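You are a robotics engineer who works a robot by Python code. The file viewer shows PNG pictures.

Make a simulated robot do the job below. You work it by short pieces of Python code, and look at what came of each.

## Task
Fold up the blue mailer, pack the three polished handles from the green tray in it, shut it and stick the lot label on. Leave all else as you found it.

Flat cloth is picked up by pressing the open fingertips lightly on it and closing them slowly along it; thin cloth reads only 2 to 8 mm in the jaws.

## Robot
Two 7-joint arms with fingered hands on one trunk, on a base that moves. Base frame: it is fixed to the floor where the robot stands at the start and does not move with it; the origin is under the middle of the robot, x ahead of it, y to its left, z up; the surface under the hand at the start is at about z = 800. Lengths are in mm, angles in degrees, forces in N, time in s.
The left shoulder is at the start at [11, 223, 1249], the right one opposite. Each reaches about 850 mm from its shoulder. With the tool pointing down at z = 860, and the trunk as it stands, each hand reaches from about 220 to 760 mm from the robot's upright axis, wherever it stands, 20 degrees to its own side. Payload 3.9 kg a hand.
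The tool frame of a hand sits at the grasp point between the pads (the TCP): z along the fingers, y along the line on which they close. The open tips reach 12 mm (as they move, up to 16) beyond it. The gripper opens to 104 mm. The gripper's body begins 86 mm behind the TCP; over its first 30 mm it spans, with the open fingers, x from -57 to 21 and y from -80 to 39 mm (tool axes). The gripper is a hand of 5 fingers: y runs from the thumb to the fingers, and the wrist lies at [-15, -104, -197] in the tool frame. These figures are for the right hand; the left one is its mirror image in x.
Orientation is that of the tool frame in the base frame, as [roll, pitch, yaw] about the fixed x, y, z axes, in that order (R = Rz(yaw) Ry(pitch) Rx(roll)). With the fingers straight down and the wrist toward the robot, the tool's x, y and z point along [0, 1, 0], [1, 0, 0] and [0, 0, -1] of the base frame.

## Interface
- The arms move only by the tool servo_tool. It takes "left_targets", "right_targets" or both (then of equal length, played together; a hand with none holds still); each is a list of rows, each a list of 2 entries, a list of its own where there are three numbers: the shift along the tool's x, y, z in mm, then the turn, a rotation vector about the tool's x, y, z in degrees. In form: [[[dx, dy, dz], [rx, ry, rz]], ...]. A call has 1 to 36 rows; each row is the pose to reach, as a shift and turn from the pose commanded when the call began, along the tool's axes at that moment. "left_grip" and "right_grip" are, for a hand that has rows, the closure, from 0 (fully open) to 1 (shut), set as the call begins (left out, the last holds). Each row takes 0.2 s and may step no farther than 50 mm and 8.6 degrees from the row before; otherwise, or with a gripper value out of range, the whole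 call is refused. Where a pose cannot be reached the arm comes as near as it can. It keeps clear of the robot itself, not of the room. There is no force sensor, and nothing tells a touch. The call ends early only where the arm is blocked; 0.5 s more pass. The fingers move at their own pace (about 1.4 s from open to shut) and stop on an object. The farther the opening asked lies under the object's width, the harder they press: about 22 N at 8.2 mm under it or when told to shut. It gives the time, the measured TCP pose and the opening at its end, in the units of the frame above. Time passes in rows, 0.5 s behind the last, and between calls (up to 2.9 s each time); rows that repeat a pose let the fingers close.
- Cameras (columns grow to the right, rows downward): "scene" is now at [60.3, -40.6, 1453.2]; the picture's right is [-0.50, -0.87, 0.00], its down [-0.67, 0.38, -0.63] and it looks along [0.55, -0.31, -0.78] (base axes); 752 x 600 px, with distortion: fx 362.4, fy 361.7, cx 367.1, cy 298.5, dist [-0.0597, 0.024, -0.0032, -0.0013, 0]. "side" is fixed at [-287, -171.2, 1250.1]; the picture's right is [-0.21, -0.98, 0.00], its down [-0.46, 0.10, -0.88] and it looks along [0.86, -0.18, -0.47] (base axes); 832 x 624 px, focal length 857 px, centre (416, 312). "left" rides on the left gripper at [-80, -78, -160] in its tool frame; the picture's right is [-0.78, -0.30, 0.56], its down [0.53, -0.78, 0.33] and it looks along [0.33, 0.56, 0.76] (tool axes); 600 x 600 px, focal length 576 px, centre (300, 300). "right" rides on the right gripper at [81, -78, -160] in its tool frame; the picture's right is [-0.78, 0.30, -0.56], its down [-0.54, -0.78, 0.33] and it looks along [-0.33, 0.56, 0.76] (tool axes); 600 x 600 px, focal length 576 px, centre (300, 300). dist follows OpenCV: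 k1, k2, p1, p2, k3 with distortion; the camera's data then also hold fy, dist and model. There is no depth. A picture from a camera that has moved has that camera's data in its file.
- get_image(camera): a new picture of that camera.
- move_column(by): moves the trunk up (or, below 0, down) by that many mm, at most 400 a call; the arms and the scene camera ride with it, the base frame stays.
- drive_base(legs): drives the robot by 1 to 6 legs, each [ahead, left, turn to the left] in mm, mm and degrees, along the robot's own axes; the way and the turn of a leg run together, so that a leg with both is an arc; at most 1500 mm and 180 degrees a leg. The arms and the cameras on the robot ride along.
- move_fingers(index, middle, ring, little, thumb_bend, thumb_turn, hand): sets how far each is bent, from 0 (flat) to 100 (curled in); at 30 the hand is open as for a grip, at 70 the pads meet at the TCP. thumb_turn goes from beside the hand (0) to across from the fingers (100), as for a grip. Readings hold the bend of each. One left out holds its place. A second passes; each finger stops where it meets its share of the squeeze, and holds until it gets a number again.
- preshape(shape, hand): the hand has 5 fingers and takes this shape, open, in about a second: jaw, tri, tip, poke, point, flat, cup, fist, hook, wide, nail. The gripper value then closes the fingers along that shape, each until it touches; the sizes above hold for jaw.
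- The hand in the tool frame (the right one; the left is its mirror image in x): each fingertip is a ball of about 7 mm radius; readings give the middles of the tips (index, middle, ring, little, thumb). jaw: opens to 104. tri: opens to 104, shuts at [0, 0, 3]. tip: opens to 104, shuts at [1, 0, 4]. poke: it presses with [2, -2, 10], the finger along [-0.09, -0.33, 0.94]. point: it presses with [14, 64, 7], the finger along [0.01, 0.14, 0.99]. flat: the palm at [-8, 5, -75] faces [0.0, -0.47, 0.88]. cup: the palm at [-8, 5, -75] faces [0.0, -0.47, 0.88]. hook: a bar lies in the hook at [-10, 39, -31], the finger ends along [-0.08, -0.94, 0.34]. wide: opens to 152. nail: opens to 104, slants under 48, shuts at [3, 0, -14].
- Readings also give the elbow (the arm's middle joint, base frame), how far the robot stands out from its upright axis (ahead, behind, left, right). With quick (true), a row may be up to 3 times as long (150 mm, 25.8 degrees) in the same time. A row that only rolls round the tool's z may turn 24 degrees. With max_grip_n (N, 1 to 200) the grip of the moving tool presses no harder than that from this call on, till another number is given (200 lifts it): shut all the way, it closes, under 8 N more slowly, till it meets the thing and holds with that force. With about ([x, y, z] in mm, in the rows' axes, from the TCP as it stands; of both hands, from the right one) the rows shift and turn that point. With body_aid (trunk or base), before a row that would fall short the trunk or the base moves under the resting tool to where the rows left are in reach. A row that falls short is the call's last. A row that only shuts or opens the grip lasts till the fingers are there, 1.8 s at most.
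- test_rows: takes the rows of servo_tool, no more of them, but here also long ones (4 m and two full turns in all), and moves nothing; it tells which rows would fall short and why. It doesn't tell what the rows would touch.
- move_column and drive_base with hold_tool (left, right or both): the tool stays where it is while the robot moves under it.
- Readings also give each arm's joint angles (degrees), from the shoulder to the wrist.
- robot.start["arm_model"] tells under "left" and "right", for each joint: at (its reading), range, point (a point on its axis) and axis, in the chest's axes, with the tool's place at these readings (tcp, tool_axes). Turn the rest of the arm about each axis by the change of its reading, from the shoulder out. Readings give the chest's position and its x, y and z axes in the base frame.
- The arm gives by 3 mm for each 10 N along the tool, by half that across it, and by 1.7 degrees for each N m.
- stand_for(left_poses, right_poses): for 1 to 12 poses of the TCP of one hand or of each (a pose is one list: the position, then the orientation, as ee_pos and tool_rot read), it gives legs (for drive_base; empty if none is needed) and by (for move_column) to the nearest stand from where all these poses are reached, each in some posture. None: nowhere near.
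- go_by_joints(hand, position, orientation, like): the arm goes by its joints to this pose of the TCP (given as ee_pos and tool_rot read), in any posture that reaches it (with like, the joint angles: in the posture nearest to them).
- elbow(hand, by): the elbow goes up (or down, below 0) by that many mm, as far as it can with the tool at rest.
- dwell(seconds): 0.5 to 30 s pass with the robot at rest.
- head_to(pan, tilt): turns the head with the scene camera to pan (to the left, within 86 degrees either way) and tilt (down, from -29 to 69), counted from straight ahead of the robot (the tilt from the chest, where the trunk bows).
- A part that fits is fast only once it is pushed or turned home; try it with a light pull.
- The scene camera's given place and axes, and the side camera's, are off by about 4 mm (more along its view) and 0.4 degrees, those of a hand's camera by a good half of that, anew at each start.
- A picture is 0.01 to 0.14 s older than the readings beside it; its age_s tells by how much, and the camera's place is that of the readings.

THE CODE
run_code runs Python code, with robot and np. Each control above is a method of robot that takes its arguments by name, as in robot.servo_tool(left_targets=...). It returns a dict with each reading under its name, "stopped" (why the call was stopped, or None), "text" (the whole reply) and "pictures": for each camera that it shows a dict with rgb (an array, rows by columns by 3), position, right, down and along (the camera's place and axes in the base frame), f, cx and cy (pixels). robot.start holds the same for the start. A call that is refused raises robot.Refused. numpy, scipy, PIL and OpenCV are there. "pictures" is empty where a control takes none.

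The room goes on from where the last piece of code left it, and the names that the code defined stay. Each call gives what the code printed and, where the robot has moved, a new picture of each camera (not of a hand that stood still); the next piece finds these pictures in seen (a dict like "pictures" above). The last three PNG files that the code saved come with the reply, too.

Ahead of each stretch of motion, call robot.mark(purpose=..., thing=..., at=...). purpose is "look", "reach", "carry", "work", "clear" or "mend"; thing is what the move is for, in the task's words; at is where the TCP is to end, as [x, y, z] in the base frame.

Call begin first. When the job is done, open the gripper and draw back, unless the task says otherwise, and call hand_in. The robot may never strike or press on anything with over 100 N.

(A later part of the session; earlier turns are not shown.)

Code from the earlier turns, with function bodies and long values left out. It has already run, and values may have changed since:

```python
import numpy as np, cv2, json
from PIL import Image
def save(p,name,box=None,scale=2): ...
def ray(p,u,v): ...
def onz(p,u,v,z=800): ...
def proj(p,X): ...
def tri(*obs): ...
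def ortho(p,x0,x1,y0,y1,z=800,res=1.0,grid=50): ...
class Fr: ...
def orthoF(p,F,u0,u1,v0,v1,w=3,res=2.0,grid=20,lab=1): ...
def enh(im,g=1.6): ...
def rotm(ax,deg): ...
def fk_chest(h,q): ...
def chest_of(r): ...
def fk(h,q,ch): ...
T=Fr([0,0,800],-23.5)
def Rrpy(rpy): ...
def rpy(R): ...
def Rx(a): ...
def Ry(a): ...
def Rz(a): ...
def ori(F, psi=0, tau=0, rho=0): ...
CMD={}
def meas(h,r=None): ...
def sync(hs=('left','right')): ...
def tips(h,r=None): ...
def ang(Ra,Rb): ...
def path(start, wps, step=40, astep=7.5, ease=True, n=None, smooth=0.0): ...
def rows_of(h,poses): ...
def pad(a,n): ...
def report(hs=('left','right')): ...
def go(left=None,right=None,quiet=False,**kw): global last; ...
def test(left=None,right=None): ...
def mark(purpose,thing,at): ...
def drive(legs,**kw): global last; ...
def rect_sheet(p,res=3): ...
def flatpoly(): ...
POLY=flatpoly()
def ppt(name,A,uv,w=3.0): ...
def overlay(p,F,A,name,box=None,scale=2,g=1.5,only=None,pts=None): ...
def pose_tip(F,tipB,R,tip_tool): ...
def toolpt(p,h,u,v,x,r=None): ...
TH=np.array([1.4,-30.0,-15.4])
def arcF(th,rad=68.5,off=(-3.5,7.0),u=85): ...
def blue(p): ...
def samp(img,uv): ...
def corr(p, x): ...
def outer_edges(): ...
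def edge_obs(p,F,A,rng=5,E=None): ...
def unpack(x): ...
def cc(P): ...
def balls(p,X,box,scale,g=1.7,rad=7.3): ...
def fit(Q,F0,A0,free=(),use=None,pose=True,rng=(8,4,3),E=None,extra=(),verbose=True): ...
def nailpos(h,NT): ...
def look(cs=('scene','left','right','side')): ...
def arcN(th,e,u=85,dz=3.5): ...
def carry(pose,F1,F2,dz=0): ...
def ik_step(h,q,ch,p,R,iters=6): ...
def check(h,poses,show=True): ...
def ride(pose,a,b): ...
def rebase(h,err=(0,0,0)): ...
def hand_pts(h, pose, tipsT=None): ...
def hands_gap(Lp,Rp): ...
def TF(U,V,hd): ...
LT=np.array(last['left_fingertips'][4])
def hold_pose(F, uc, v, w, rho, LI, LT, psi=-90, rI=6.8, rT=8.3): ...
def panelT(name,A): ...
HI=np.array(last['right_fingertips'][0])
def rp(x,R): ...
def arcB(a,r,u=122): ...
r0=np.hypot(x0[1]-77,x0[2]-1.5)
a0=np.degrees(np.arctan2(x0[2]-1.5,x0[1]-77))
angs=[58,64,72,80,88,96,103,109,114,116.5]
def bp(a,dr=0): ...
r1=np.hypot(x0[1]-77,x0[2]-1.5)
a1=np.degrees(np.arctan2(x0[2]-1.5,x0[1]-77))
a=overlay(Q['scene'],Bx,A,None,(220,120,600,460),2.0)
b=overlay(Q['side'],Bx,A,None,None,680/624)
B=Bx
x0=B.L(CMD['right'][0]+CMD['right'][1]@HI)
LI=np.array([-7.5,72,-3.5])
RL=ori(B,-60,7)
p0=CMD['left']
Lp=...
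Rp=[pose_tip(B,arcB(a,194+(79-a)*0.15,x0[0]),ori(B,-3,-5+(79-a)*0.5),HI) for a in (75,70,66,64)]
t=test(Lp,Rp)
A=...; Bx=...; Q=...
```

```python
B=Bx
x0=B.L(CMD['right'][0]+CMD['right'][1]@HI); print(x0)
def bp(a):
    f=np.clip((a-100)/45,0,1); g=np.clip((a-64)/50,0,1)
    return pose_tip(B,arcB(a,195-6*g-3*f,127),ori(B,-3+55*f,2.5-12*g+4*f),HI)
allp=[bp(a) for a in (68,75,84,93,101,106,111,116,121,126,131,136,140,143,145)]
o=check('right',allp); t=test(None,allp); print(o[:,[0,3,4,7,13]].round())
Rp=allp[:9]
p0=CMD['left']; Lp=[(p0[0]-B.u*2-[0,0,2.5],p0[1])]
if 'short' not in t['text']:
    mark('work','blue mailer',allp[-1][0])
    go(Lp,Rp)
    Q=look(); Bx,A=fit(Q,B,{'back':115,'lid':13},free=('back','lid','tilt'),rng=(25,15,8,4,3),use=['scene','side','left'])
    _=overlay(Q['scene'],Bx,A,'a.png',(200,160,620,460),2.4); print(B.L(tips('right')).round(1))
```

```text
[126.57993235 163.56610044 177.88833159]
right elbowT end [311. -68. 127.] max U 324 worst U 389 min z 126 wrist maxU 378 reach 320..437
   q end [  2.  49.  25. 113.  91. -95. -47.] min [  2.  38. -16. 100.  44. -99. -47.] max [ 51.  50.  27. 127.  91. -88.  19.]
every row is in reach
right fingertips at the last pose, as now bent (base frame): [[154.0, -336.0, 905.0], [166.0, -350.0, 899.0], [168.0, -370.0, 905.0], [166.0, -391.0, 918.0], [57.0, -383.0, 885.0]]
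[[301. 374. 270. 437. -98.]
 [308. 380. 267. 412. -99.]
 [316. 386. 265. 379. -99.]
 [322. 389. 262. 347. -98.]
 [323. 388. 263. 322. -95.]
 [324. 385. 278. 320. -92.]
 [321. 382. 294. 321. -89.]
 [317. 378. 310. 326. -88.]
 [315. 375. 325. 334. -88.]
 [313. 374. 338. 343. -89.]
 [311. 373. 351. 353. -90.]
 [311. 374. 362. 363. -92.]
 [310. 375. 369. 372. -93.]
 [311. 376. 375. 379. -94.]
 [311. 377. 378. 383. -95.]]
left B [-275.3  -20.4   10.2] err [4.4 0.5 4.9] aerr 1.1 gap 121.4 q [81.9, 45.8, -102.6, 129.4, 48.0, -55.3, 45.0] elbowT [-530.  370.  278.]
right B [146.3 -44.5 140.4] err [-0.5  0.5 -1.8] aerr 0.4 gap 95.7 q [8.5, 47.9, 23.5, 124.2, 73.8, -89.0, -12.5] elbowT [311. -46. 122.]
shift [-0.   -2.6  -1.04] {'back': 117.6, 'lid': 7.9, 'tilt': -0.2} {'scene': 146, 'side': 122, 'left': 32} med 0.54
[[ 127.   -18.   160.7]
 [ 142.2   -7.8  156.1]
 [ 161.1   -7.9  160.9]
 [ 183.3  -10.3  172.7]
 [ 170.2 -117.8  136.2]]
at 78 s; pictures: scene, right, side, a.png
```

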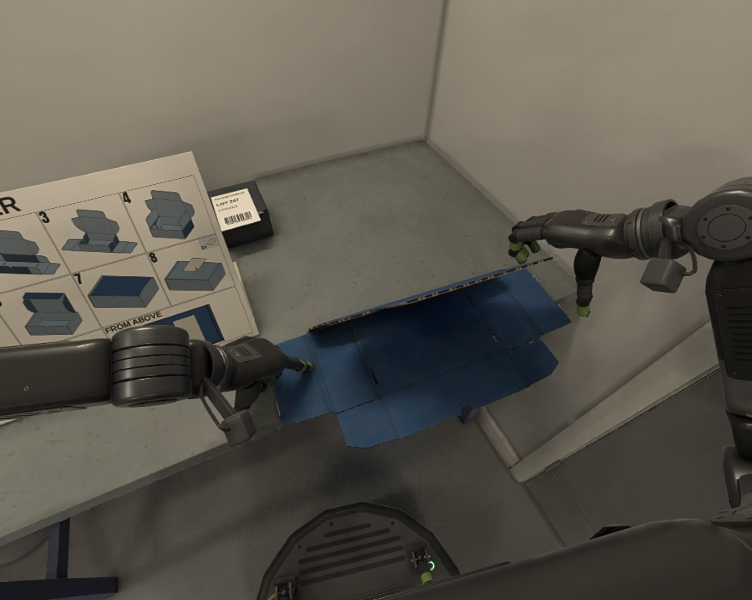

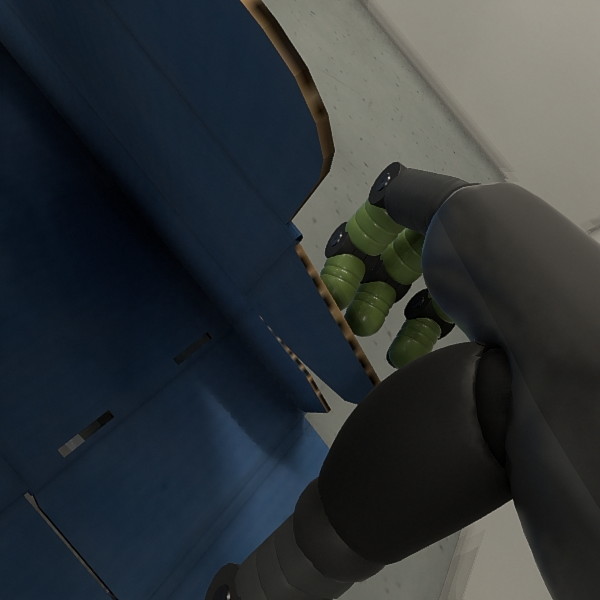

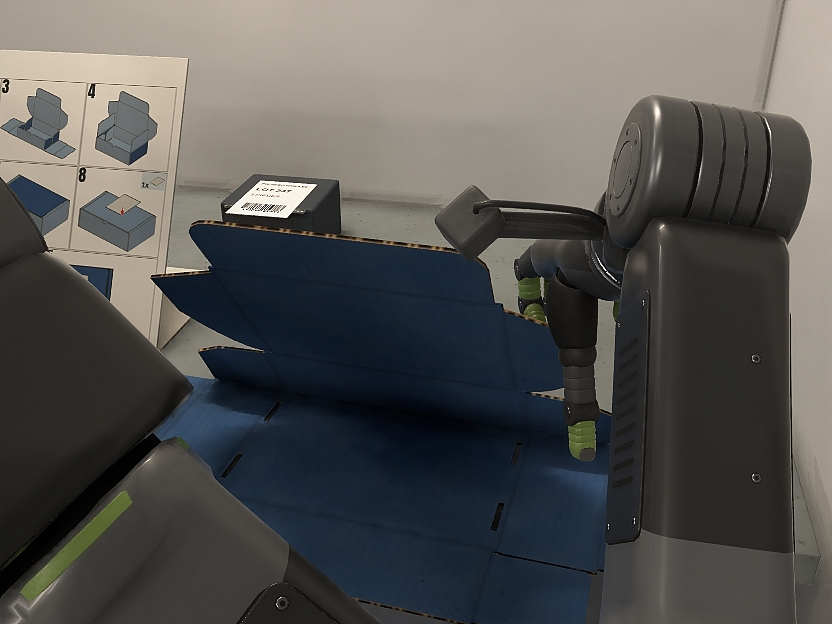

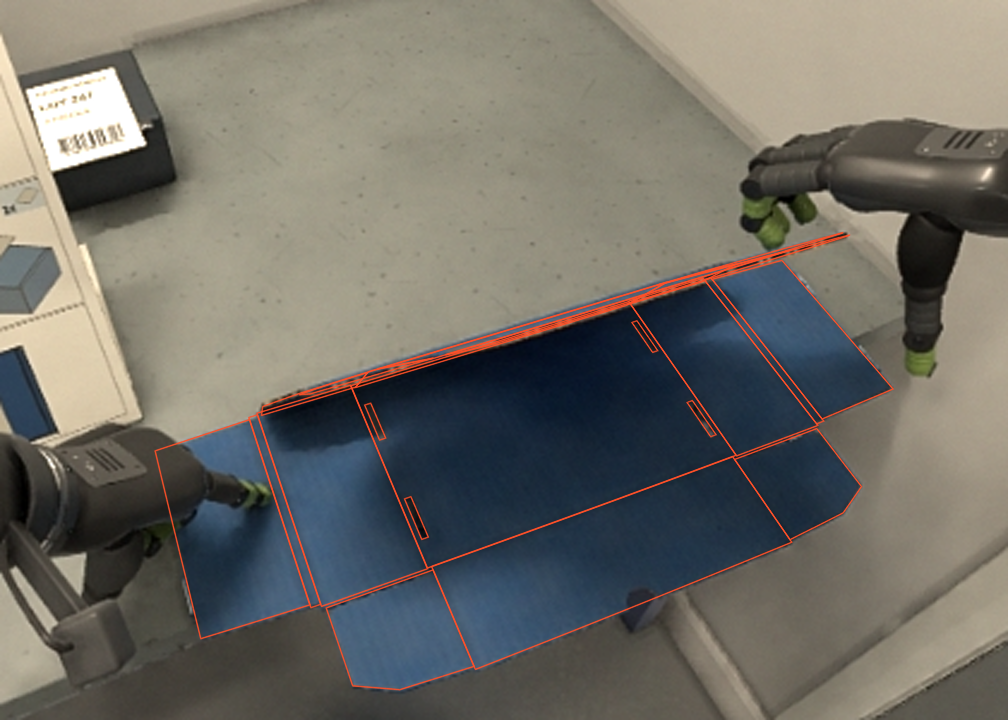

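```python
B=Bx
Rp=[bp(a) for a in (123,128,133,138,141.5,143.5)]
go(None,Rp)
Q=look(); Bx,A=fit(Q,B,{'back':141,'lid':7},free=('back','lid','tilt'),rng=(25,15,8,4,3),use=['side','left','scene'])
a=overlay(Q['scene'],Bx,A,None,(220,160,620,480),2.0); b=overlay(Q['side'],Bx,A,None,None,640/624)
Image.fromarray(np.hstack([a,b[:640]])).save('a.png'); print(Bx.L(tips('right')).round(1))
```

```text
right B [155.4 -86.7  92.3] err [-1.3 -0.3 -0.9] aerr 0.3 gap 96.2 q [1.4, 47.9, 26.5, 115.4, 89.1, -94.6, -44.0] elbowT [307. -71. 120.]
shift [-0.05 -3.71 -1.  ] {'back': 134.9, 'lid': 15.7, 'tilt': 0.9} {'side': 92, 'left': 34, 'scene': 129} med 0.56
[[ 126.6  -66.   113.2]
 [ 135.5  -49.6  106.7]
 [ 152.   -40.6  111.7]
 [ 172.3  -31.8  123.9]
 [ 213.  -133.4   91. ]]
at 79 s; pictures: scene, right, side, a.png
```

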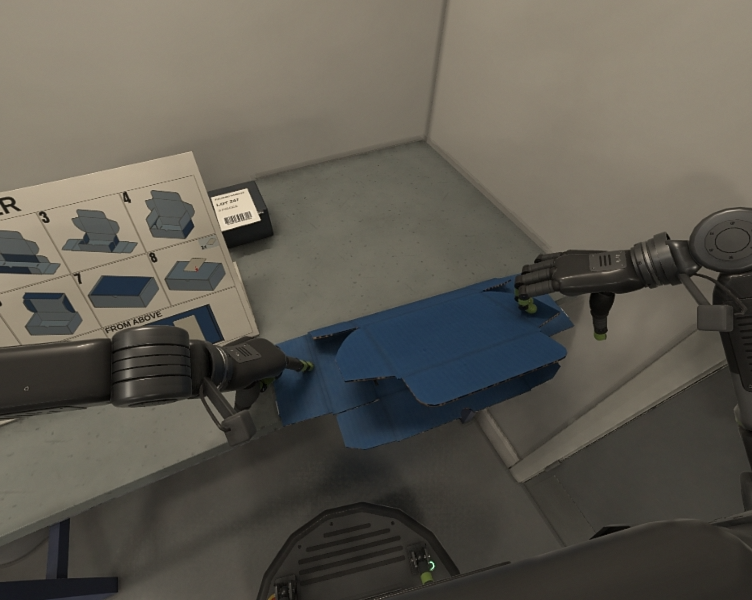

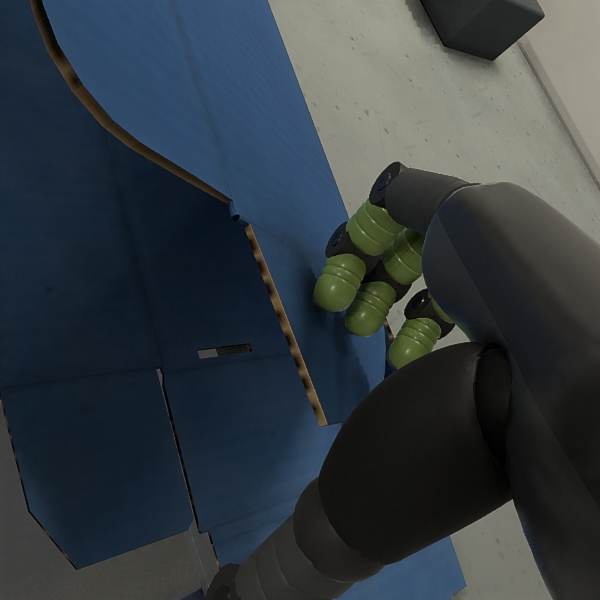

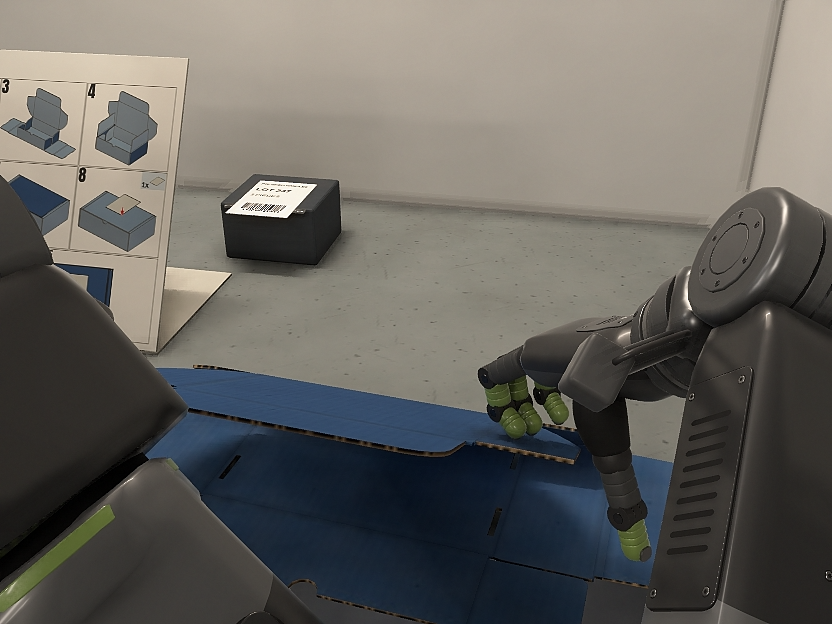

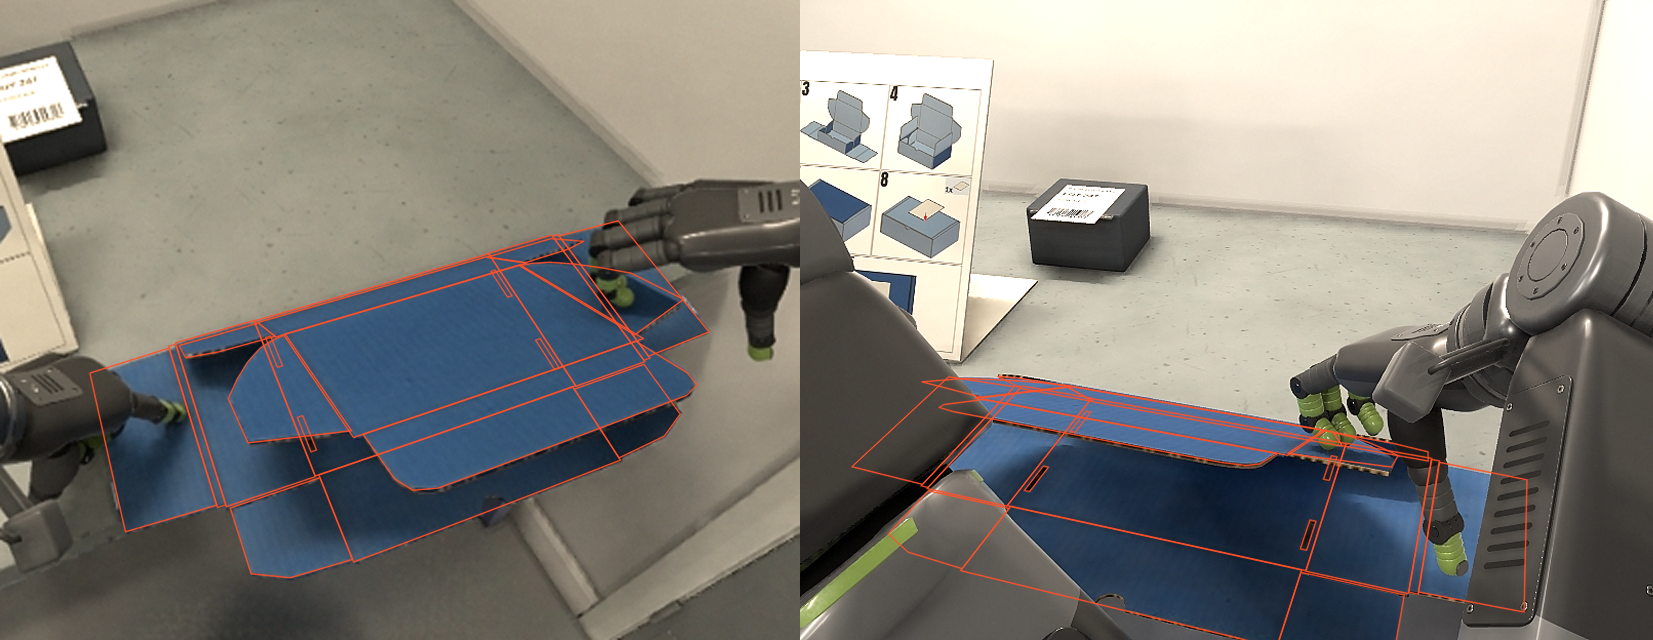

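```python
B=Bx
x0=B.L(CMD['right'][0]+CMD['right'][1]@HI); r1=np.hypot(x0[1]-77,x0[2]-1.5); a1=np.degrees(np.arctan2(x0[2]-1.5,x0[1]-77)); print(x0,r1,a1)
def bq(a,r,ps,ta,u=127): return pose_tip(B,arcB(a,r,u),ori(B,ps,ta),HI)
Rp=[bq(a1+2,r1+3,54,-5.5),bq(a1+4,r1+5,54,-5.5),bq(a1+4,r1+5,54,-5.5)]
Rp+=[bq(a,r1+4+(a1-a)*0.05,54-(a1-a)*0.55,-5.5,127+(a1-a)*0.12) for a in (141,134,125,115,105,96,88,82,79)]
o=check('right',Rp); t=test(None,Rp)
if 'short' not in t['text']:
    go(None,Rp)
    Q=look(); Bx,A=fit(Q,B,{'back':88,'lid':3},free=('back','lid','dustR'),rng=(25,15,8,4,3),use=['scene','side','right'])
    _=overlay(Q['scene'],Bx,A,'a.png',(200,120,620,480),2.2); print(Bx.L(tips('right')).round(1),T.L(Bx.o),Bx.hd)
```

```text
[128.23358141 -66.65982236 112.19652061] 181.3611431263026 142.38408991269864
right elbowT end [335.  62. 172.] max U 344 worst U 390 min z 120 wrist maxU 374 reach 374..421
   q end [ 40.  49.  -7. 104.  65. -86.  -6.] min [ -0.  48.  -7. 104.  65. -96. -48.] max [ 40.  55.  28. 115.  91. -86.  -6.]
every row is in reach
right fingertips at the last pose, as now bent (base frame): [[307.0, -427.0, 985.0], [307.0, -446.0, 978.0], [297.0, -462.0, 983.0], [284.0, -479.0, 996.0], [199.0, -410.0, 963.0]]
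right B [152.   86.3 165.4] err [-1.   0.5 -2.3] aerr 0.2 gap 95.3 q [40.0, 47.4, -5.9, 104.3, 63.9, -87.8, -6.4] elbowT [329.  67. 165.]
shift [ 0.43 -5.62 -0.98] {'back': 95.0, 'lid': 5.8, 'dustR': 2.0} {'scene': 198, 'side': 67, 'right': 23} med 0.52
[[131.1 120.2 184.5]
 [147.3 131.9 179.5]
 [166.1 131.3 184.6]
 [188.  128.5 196.9]
 [170.8  20.1 164.7]] [124.58062589 346.42279719  -1.58637419] -30.413477273606325
at 82 s; pictures: scene, right, side, a.png
```

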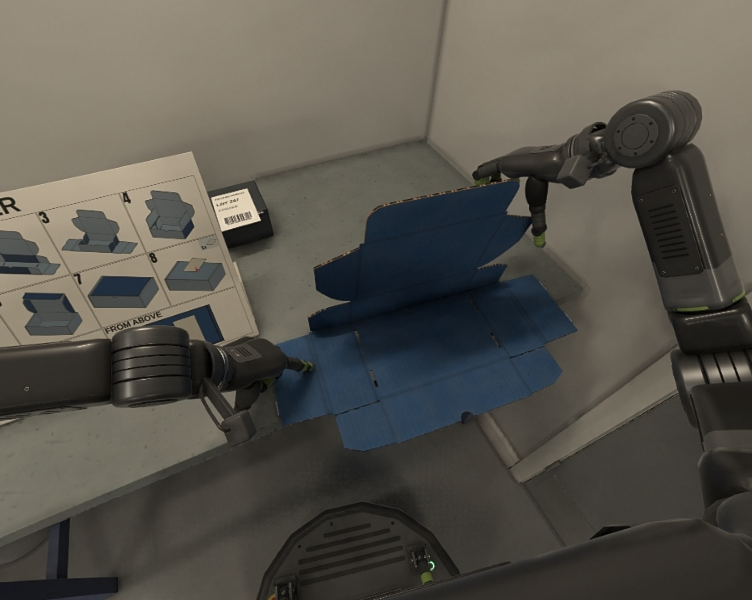

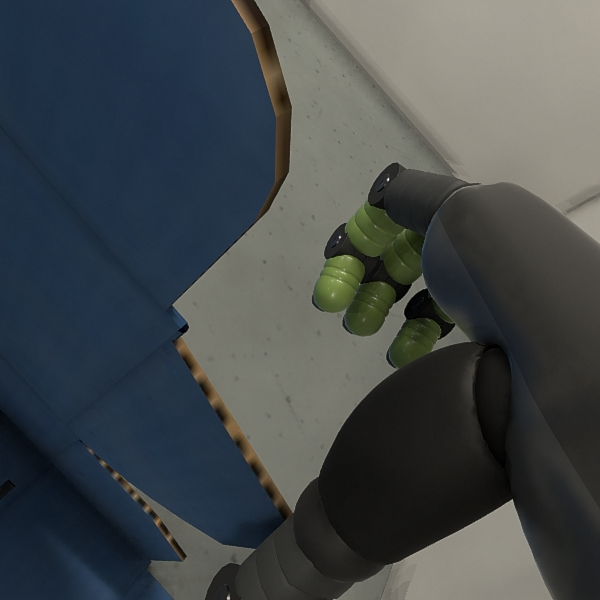

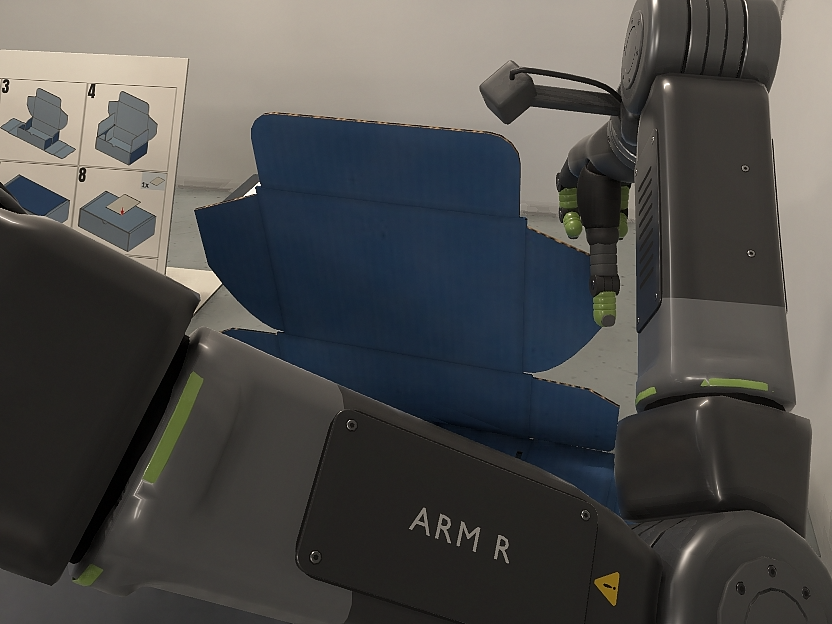

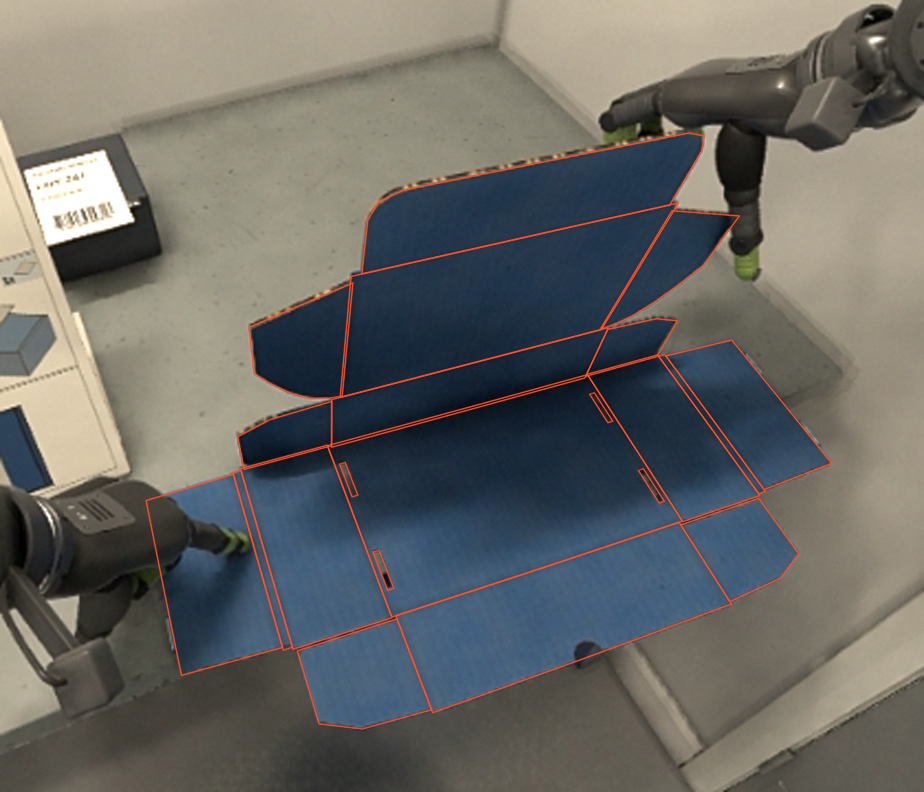

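```python
B=Bx; A={'back':95,'lid':5.8,'dustR':2}
def pan_dist(X,F,A,names=None):
    # distance from world point X to each panel (mid-plane polygon minus 1.5)
    out={}; x=F.L(X)
    for k,poly in POLY.items():
        if k.startswith('slot') or (names and k not in names): continue
        R,t=panelT(k,A); y=R.T@(x-t); d2=-cv2.pointPolygonTest(np.array(poly,np.float32),(float(y[0]),float(y[1])),True)
        out[k]=np.hypot(max(d2,0),max(abs(y[2]-1.5)-1.5,0))
    return out
def clear(h,poses,A,tipsT=None,names=None,F=None,skip=()):
    F=F or B; res={}
    for i,ps in enumerate(poses):
        Ai=A(i) if callable(A) else A
        for j,(c,r) in enumerate(hand_pts(h,ps,tipsT)):
            if j in skip: continue
            for k,d in pan_dist(c,F,Ai,names).items():
                if k not in res or d-r<res[k][0]: res[k]=(round(float(d-r),1),i,j)
    return {k:v for k,v in sorted(res.items(),key=lambda kv:kv[1][0])[:5]}
NAILT=[[2.3,29.2,-14.3],[-9.5,-4.2,-46.8],[-25.6,-7.2,-56.0],[-36.2,-8.0,-62.1],[1.4,-30.0,-15.4]]
p0=CMD['right']; RR=ori(B,28,-30)
Rp=path(p0,[(p0[0]+B.R@[30,0,42],p0[1]),(B.W([185,-20,205]),ori(B,30,-8)),pose_tip(B,[125,-175,70],ori(B,30,-25),TH)],smooth=0.9)
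p0=CMD['left']; Lh=hold_pose(B,-46,8,18,15,LI,LT,psi=-84)
Lp=path(p0,[(p0[0]+B.R@[0,-5,25],p0[1]),(Lh[0]+B.R@[-20,-8,8],Lh[1]),Lh],smooth=0.8,n=len(Rp)-3)+[hold_pose(B,-46,8,w,15,LI,LT,psi=-84) for w in (8,0,-5.5)]
check('right',Rp); check('left',Lp); t=test(Lp,Rp); print(hands_gap(Lp,Rp)); print(clear('right',Rp,A)); print(clear('left',Lp,A,names=['back','lid','dustL','earBL','tuck']))
```

```text
right elbowT end [ 123. -158.   43.] max U 350 worst U 389 min z 43 wrist maxU 367 reach 277..428
   q end [-21.  14.  52. 135.  86. -87. -48.] min [-21.  14.  -5. 102.  66. -93. -48.] max [ 43.  56.  52. 135.  86. -87.  -8.]
left elbowT end [-312.  403.  268.] max U -312 worst U -44 min z 268 wrist maxU -27 reach 302..441
   q end [  83.    6. -104.   99.   47.  -49.   27.] min [  83.    6. -104.   99.   47.  -59.   27.] max [  86.   45. -101.  130.   50.  -49.   46.]
every row is in reach
left fingertips at the last pose, as now bent (base frame): [[260.0, -279.0, 804.0], [304.0, -201.0, 847.0], [318.0, -204.0, 854.0], [325.0, -208.0, 863.0], [331.0, -163.0, 803.0]]
right fingertips at the last pose, as now bent (base frame): [[112.0, -265.0, 894.0], [118.0, -283.0, 890.0], [110.0, -301.0, 893.0], [95.0, -320.0, 902.0], [16.0, -266.0, 838.0]]
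(137, 'row', 8, (7, 19))
{'dustR': (19.2, 0, 14), 'tuck': (44.6, 4, 15), 'lid': (46.2, 3, 19), 'earFR': (68.7, 10, 23), 'front': (69.6, 10, 23)}
{'lid': (13.5, 7, 18), 'back': (16.7, 8, 18), 'dustL': (19.4, 4, 18), 'earBL': (28.0, 3, 18), 'tuck': (32.3, 7, 0)}
at 82 s; pictures: scene, side
```

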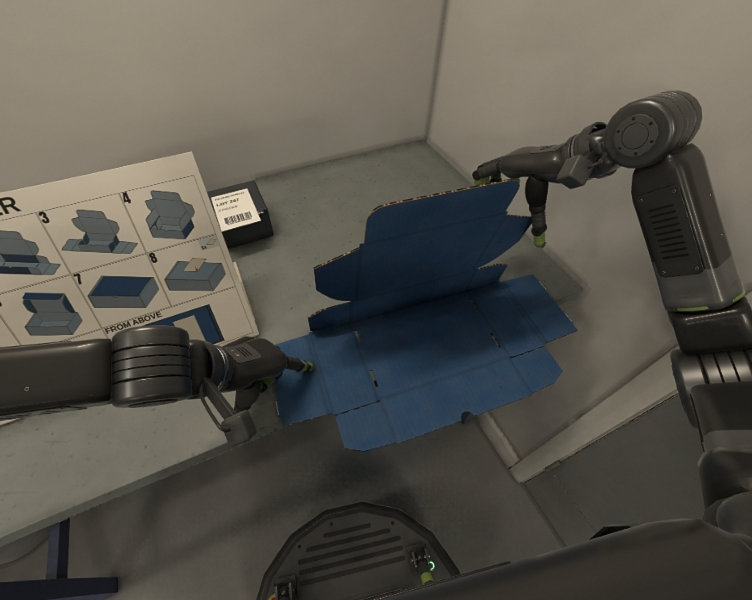

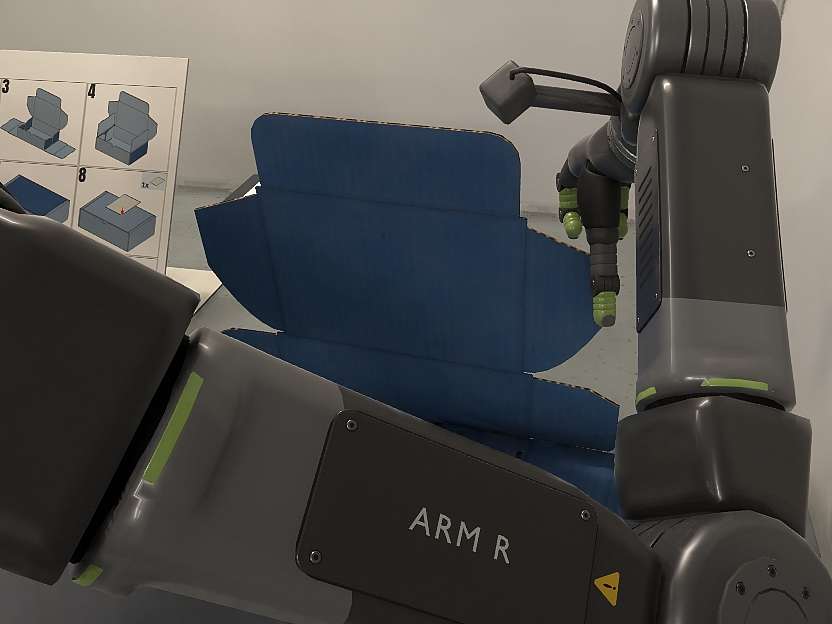

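```python
mark('reach','blue mailer',Rp[-1][0])
r_=go(Lp,Rp)
if not r_['stopped']:
    last=robot.preshape(shape='nail',hand='right'); print(last['right_fingertips'],last['right_bend'])
    Q=look(); Bx,A=fit(Q,B,A,free=('back','lid','front'),rng=(8,4,3),use=['scene','side','right'])
    print(Bx.L(tips('left'))[[0,4]].round(1))
    Rp=path(CMD['right'],[pose_tip(Bx,[108,-176,5],RR,TH),pose_tip(Bx,[104,-168,-10],RR,TH)],step=14,smooth=0.5)
    check('right',Rp); t=test(None,Rp)
```

```text
left B [-48.5   7.8   8.3] err [ 4.  -0.6  6.9] aerr 0.4 gap 122.0 q [83.8, 6.5, -103.3, 99.3, 47.0, -49.6, 27.7] elbowT [-311.  405.  273.]
right B [ 108.7 -147.6   65.6] err [-0.7 -2.5 -3.1] aerr 0.3 gap 95.3 q [-19.9, 12.0, 52.1, 136.0, 85.2, -87.9, -48.0] elbowT [ 116. -154.   42.]
[[-0.4, 56.3, 3.0], [-9.2, -1.7, -41.9], [-24.6, -6.8, -52.7], [-36.6, -7.2, -59.9], [0.6, -60.1, 0.9]] [32.0, 90.0, 94.0, 94.0, 34.0, 97.0]
shift [-0.76  0.37 -0.03] {'back': 95.2, 'lid': 5.6, 'front': 0.6} {'scene': 171, 'side': 142, 'right': 63} med 0.59
[[  27.6    5.    11.6]
 [-108.1    7.9   11.4]]
right elbowT end [  45. -150.   34.] max U 113 worst U 386 min z 34 wrist maxU 298 reach 279..316
   q end [-22.  -0.  47. 127.  82. -82. -66.] min [-22.  -0.  47. 127.  82. -88. -66.] max [-20.  12.  52. 135.  85. -82. -49.]
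every row is in reach
right fingertips at the last pose, as now bent (base frame): [[156.0, -261.0, 814.0], [78.0, -267.0, 827.0], [71.0, -282.0, 832.0], [67.0, -293.0, 837.0], [54.0, -257.0, 757.0]]
at 89 s; pictures: scene, right, left, side
```

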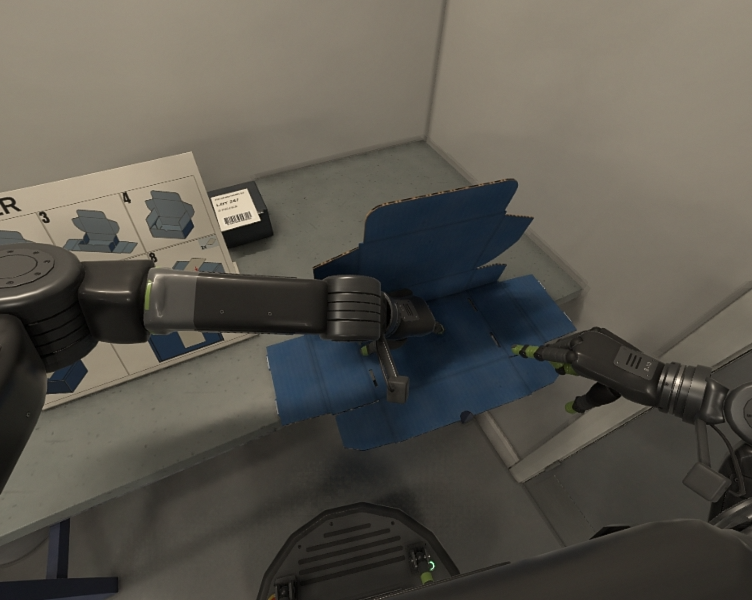

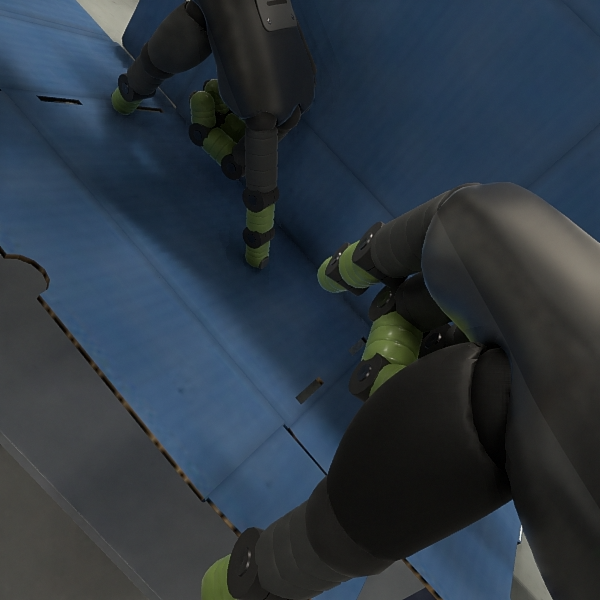

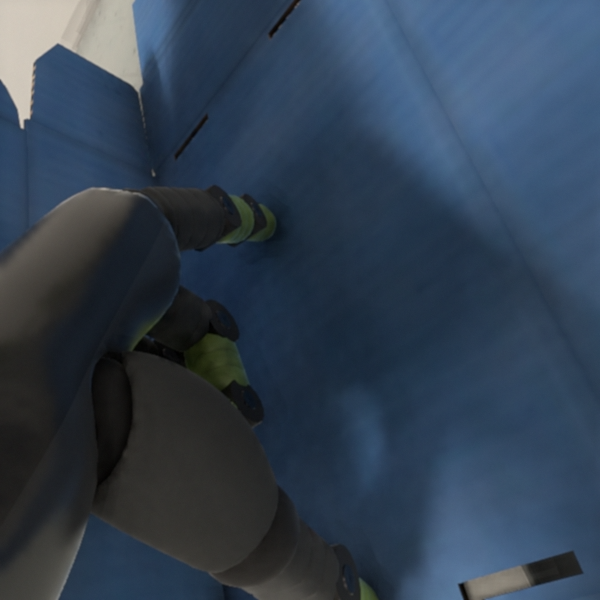

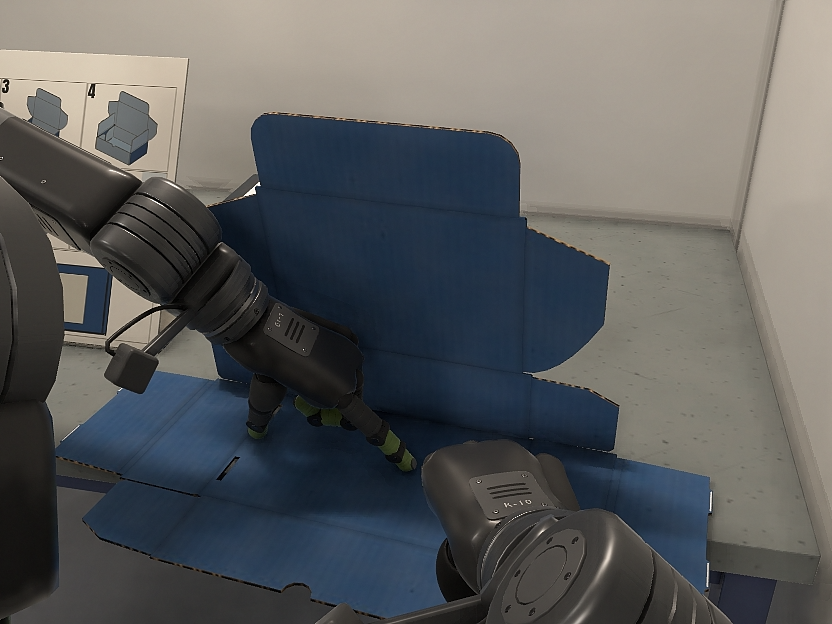

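```python
B=Bx
mark('reach','blue mailer',Rp[-1][0])
go(None,Rp,right_grip=0.58); print(last['right_fingertips'],B.L(tips('right')).round(1))
```

```text
right B [  87.2 -138.4   -9.8] err [-2.2 -0.8 -1.5] aerr 0.1 gap 43.3 q [-31.8, 9.9, 38.7, 127.8, 87.4, -66.2, -65.0] elbowT [  90. -206.   67.]
[[1.3, 29.6, -14.8], [-8.8, -3.8, -46.4], [-24.5, -6.8, -55.3], [-37.1, -8.4, -62.6], [1.2, -28.9, -15.1]] [[  77.5 -123.    17.8]
 [ 107.4 -157.7   28.4]
 [ 124.6 -156.6   34.7]
 [ 138.1 -155.1   40.2]
 [ 101.5 -167.7  -11.2]]
at 92 s; pictures: scene, right, side
```

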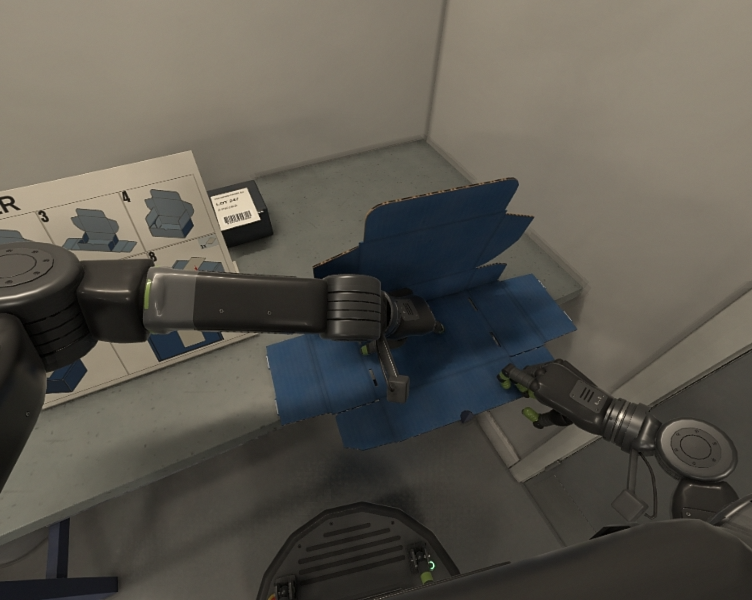

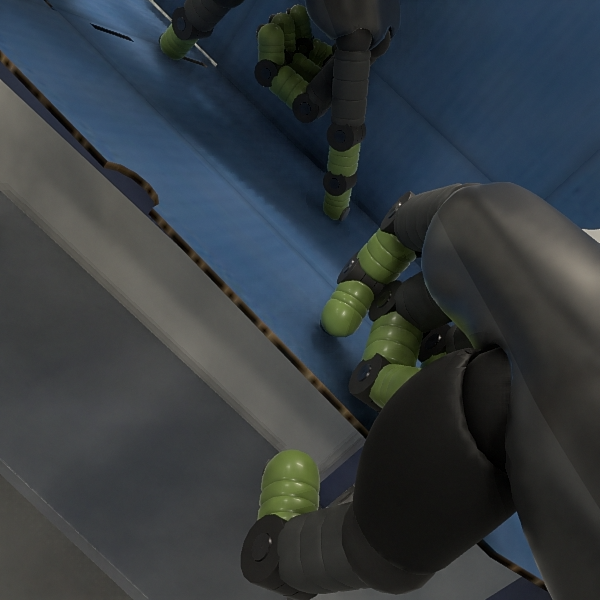

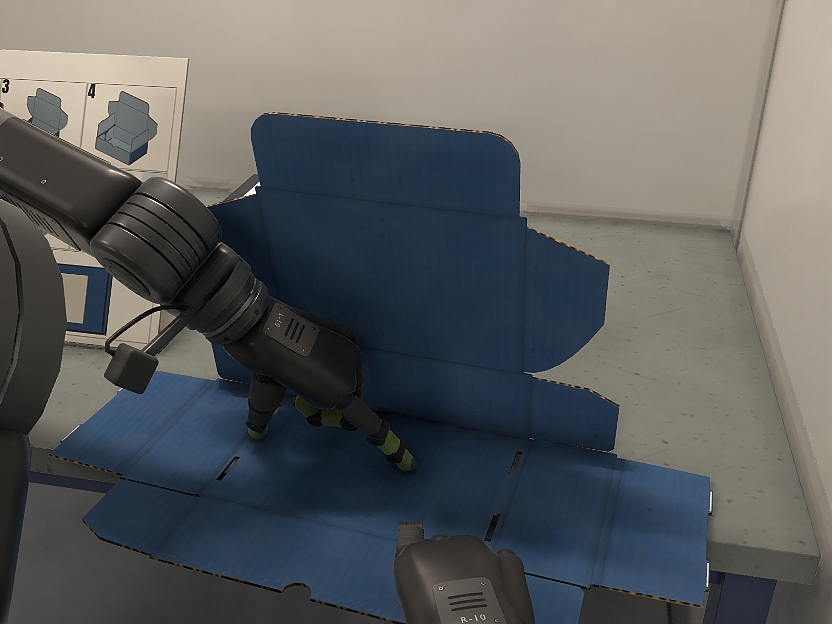

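```python
TH=np.array([1.2,-29.2,-15.2]); NT=TH+np.array([0,3.3,11.9])
def fw(th,rad,R,u=100,err=(-2,-0.8,-1.5),gap=0):
    a=np.radians(th); er=np.array([0,-np.cos(a),np.sin(a)]); no=np.array([0,-np.sin(a),-np.cos(a)])
    nail=B.R.T@R@(NT-TH); off=1.5+max(8.3,-(nail@no))+gap
    return pose_tip(B,np.array([u,-77,1.5])+er*rad+no*off-np.array(err),R,TH)
Rp=[pose_tip(B,[103,v,-10],RR,TH) for v in (-160,-148,-139)]
ths=[3,10,20,32,45,58,71,84,97,109,120,129,135,138]
Rp+=[fw(th,60-3*th/138,ori(B,28,-30+10*th/138)) for th in ths]
check('right',Rp); t=test(None,Rp); print(hands_gap([CMD['left']],Rp))
if 'short' not in t['text']:
    mark('work','blue mailer',Rp[-1][0])
    go(None,Rp); report(['left'])
    Q=look(); Bx,A=fit(Q,B,dict(A,front=130),free=('front','tilt'),rng=(15,8,4,3),use=['scene','side','right'])
    a=overlay(Q['scene'],Bx,A,None,(220,160,620,480),2.0); b=overlay(Q['side'],Bx,A,None,None,640/624)
    Image.fromarray(np.hstack([a,b[:640]])).save('a.png'); print(Bx.L(tips('right')).round(1))
```

```text
right elbowT end [213. -83.  50.] max U 213 worst U 386 min z 50 wrist maxU 283 reach 290..327
   q end [ -5.  28.  21. 125.  65. -72. -30.] min [-30.  11.  21. 125.  65. -72. -64.] max [ -5.  28.  38. 133.  87. -65. -30.]
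every row is in reach
right fingertips at the last pose, as now bent (base frame): [[236.0, -320.0, 866.0], [194.0, -328.0, 886.0], [187.0, -344.0, 893.0], [184.0, -356.0, 899.0], [181.0, -318.0, 848.0]]
(65, 'row', 16, (15, 19))
right B [ 87.4 -12.1  48.3] err [-0.4  1.2  1.6] aerr 0.2 gap 43.2 q [-6.4, 32.1, 19.3, 125.9, 65.6, -68.1, -27.7] elbowT [231. -91.  62.]
left B [-50.2   9.7   7.5] err [1.6 1.6 6.1] aerr 0.5 gap 122.1 q [83.8, 6.8, -103.2, 99.5, 46.6, -49.6, 28.0] elbowT [-314.  406.  273.]
shift [-6.13  6.49 -0.83] {'front': 132.7, 'tilt': 2.8} {'scene': 29, 'side': 32, 'right': 9} med 1.42
[[ 81.6   2.   72.4]
 [110.8 -30.2  90.6]
 [127.3 -27.7  98. ]
 [140.3 -25.2 104.3]
 [108.3 -46.2  52.5]]
at 96 s; pictures: scene, right, side, a.png
```

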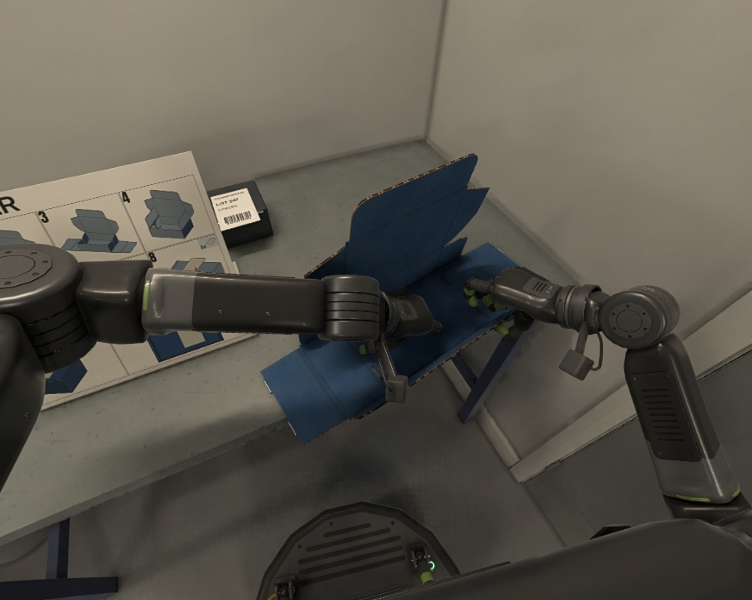

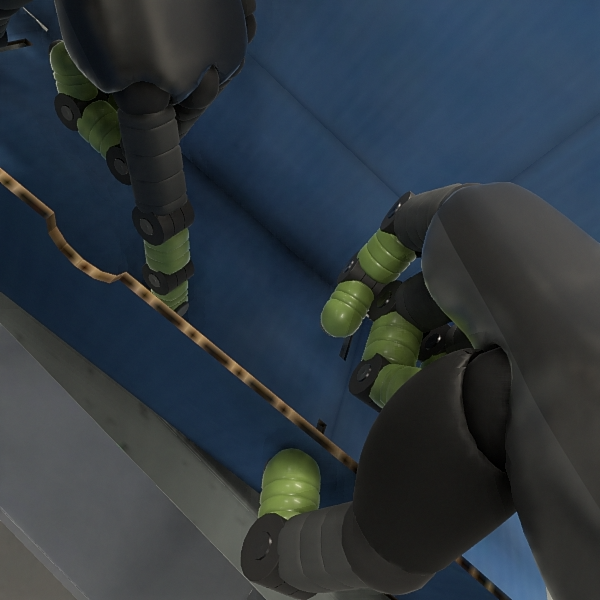

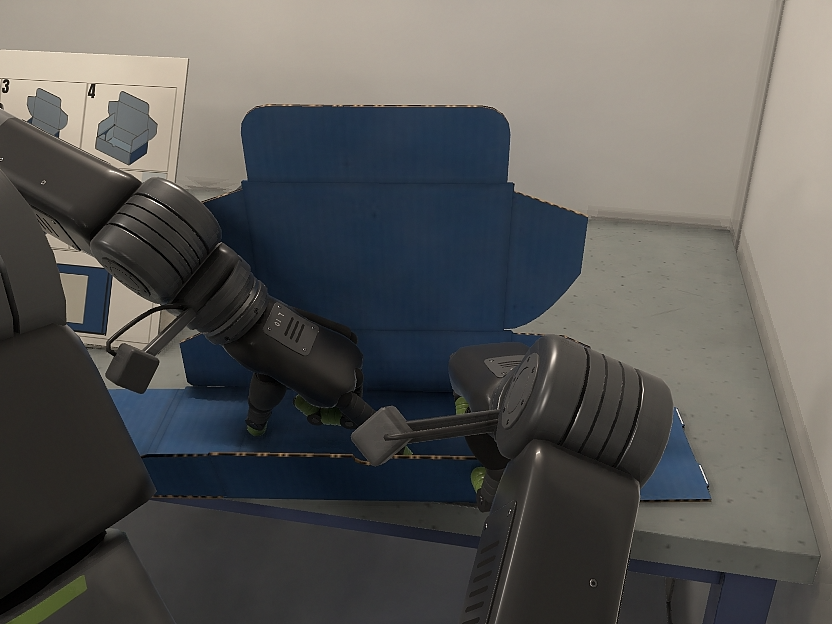

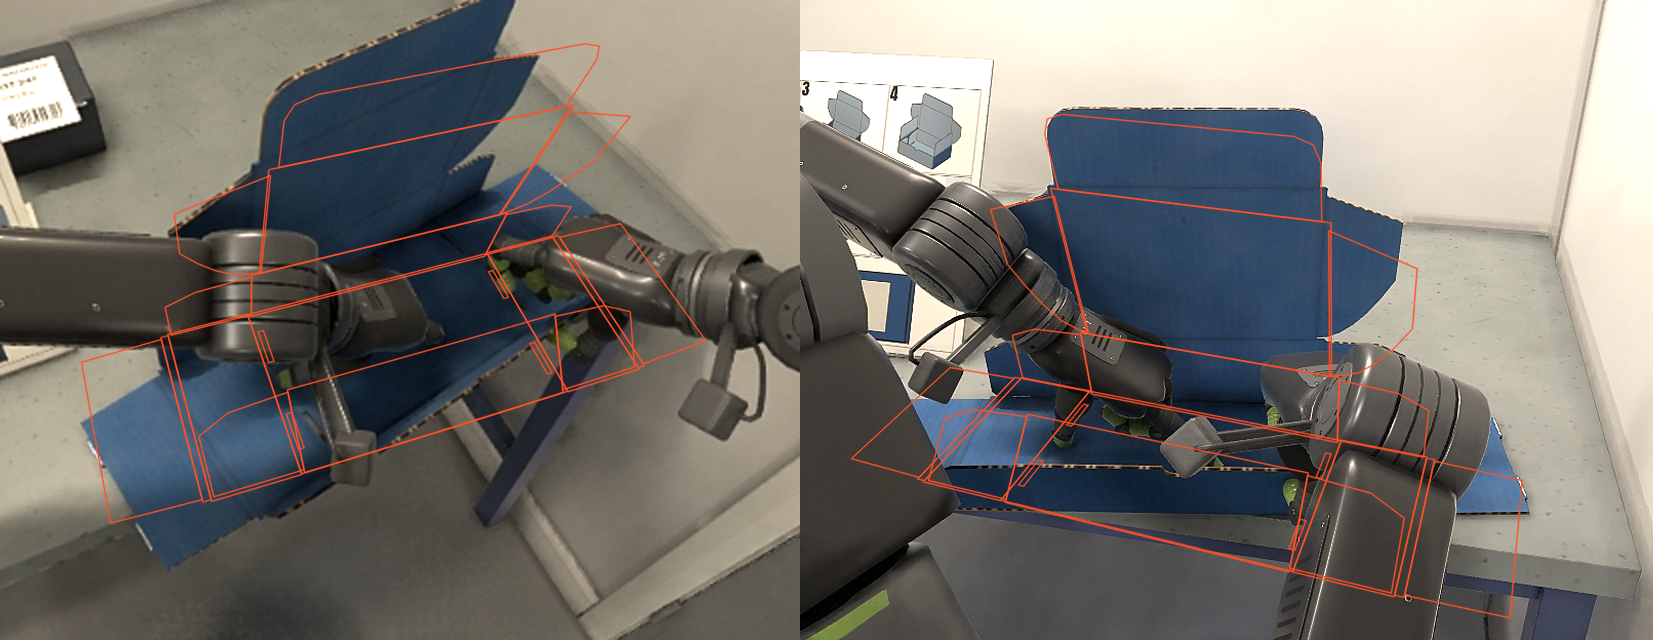

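```python
piv=B.W([-108,8,0]); M=Rz(17); Fi=Fr(piv+M@(B.o-piv),B.hd+17)
Bx,A=fit(Q,Fi,dict(back=95,lid=5.6,dustR=2,front=85),free=('front','back'),rng=(25,15,8,4,3),use=['scene','side'])
a=overlay(Q['scene'],Bx,A,None,(220,140,620,460),2.0); b=overlay(Q['side'],Bx,A,None,None,640/624)
Image.fromarray(np.hstack([a,b[:640]])).save('a.png'); print(Bx.L(tips('right')).round(1),Bx.L(tips('left')).round(1),T.L(Bx.o),Bx.hd)
```

```text
shift [-2.84  5.19 -0.41] {'front': 64.3, 'back': 94.5} {'scene': 147, 'side': 100} med 0.58
[[  70.5  -51.    72.4]
 [  88.7  -90.4   90.6]
 [ 105.2  -93.1   98. ]
 [ 118.3  -94.5  104.3]
 [  81.6 -104.9   52.5]] [[  23.5  -33.3    9.9]
 [ -61.8  -13.8   52.6]
 [ -62.3    0.3   59.3]
 [ -60.5    7.6   69.4]
 [-107.6    6.    11.1]] [121.6574141  383.47667999  -1.58637419] -13.85344546598725
at 96 s; pictures: a.png
```

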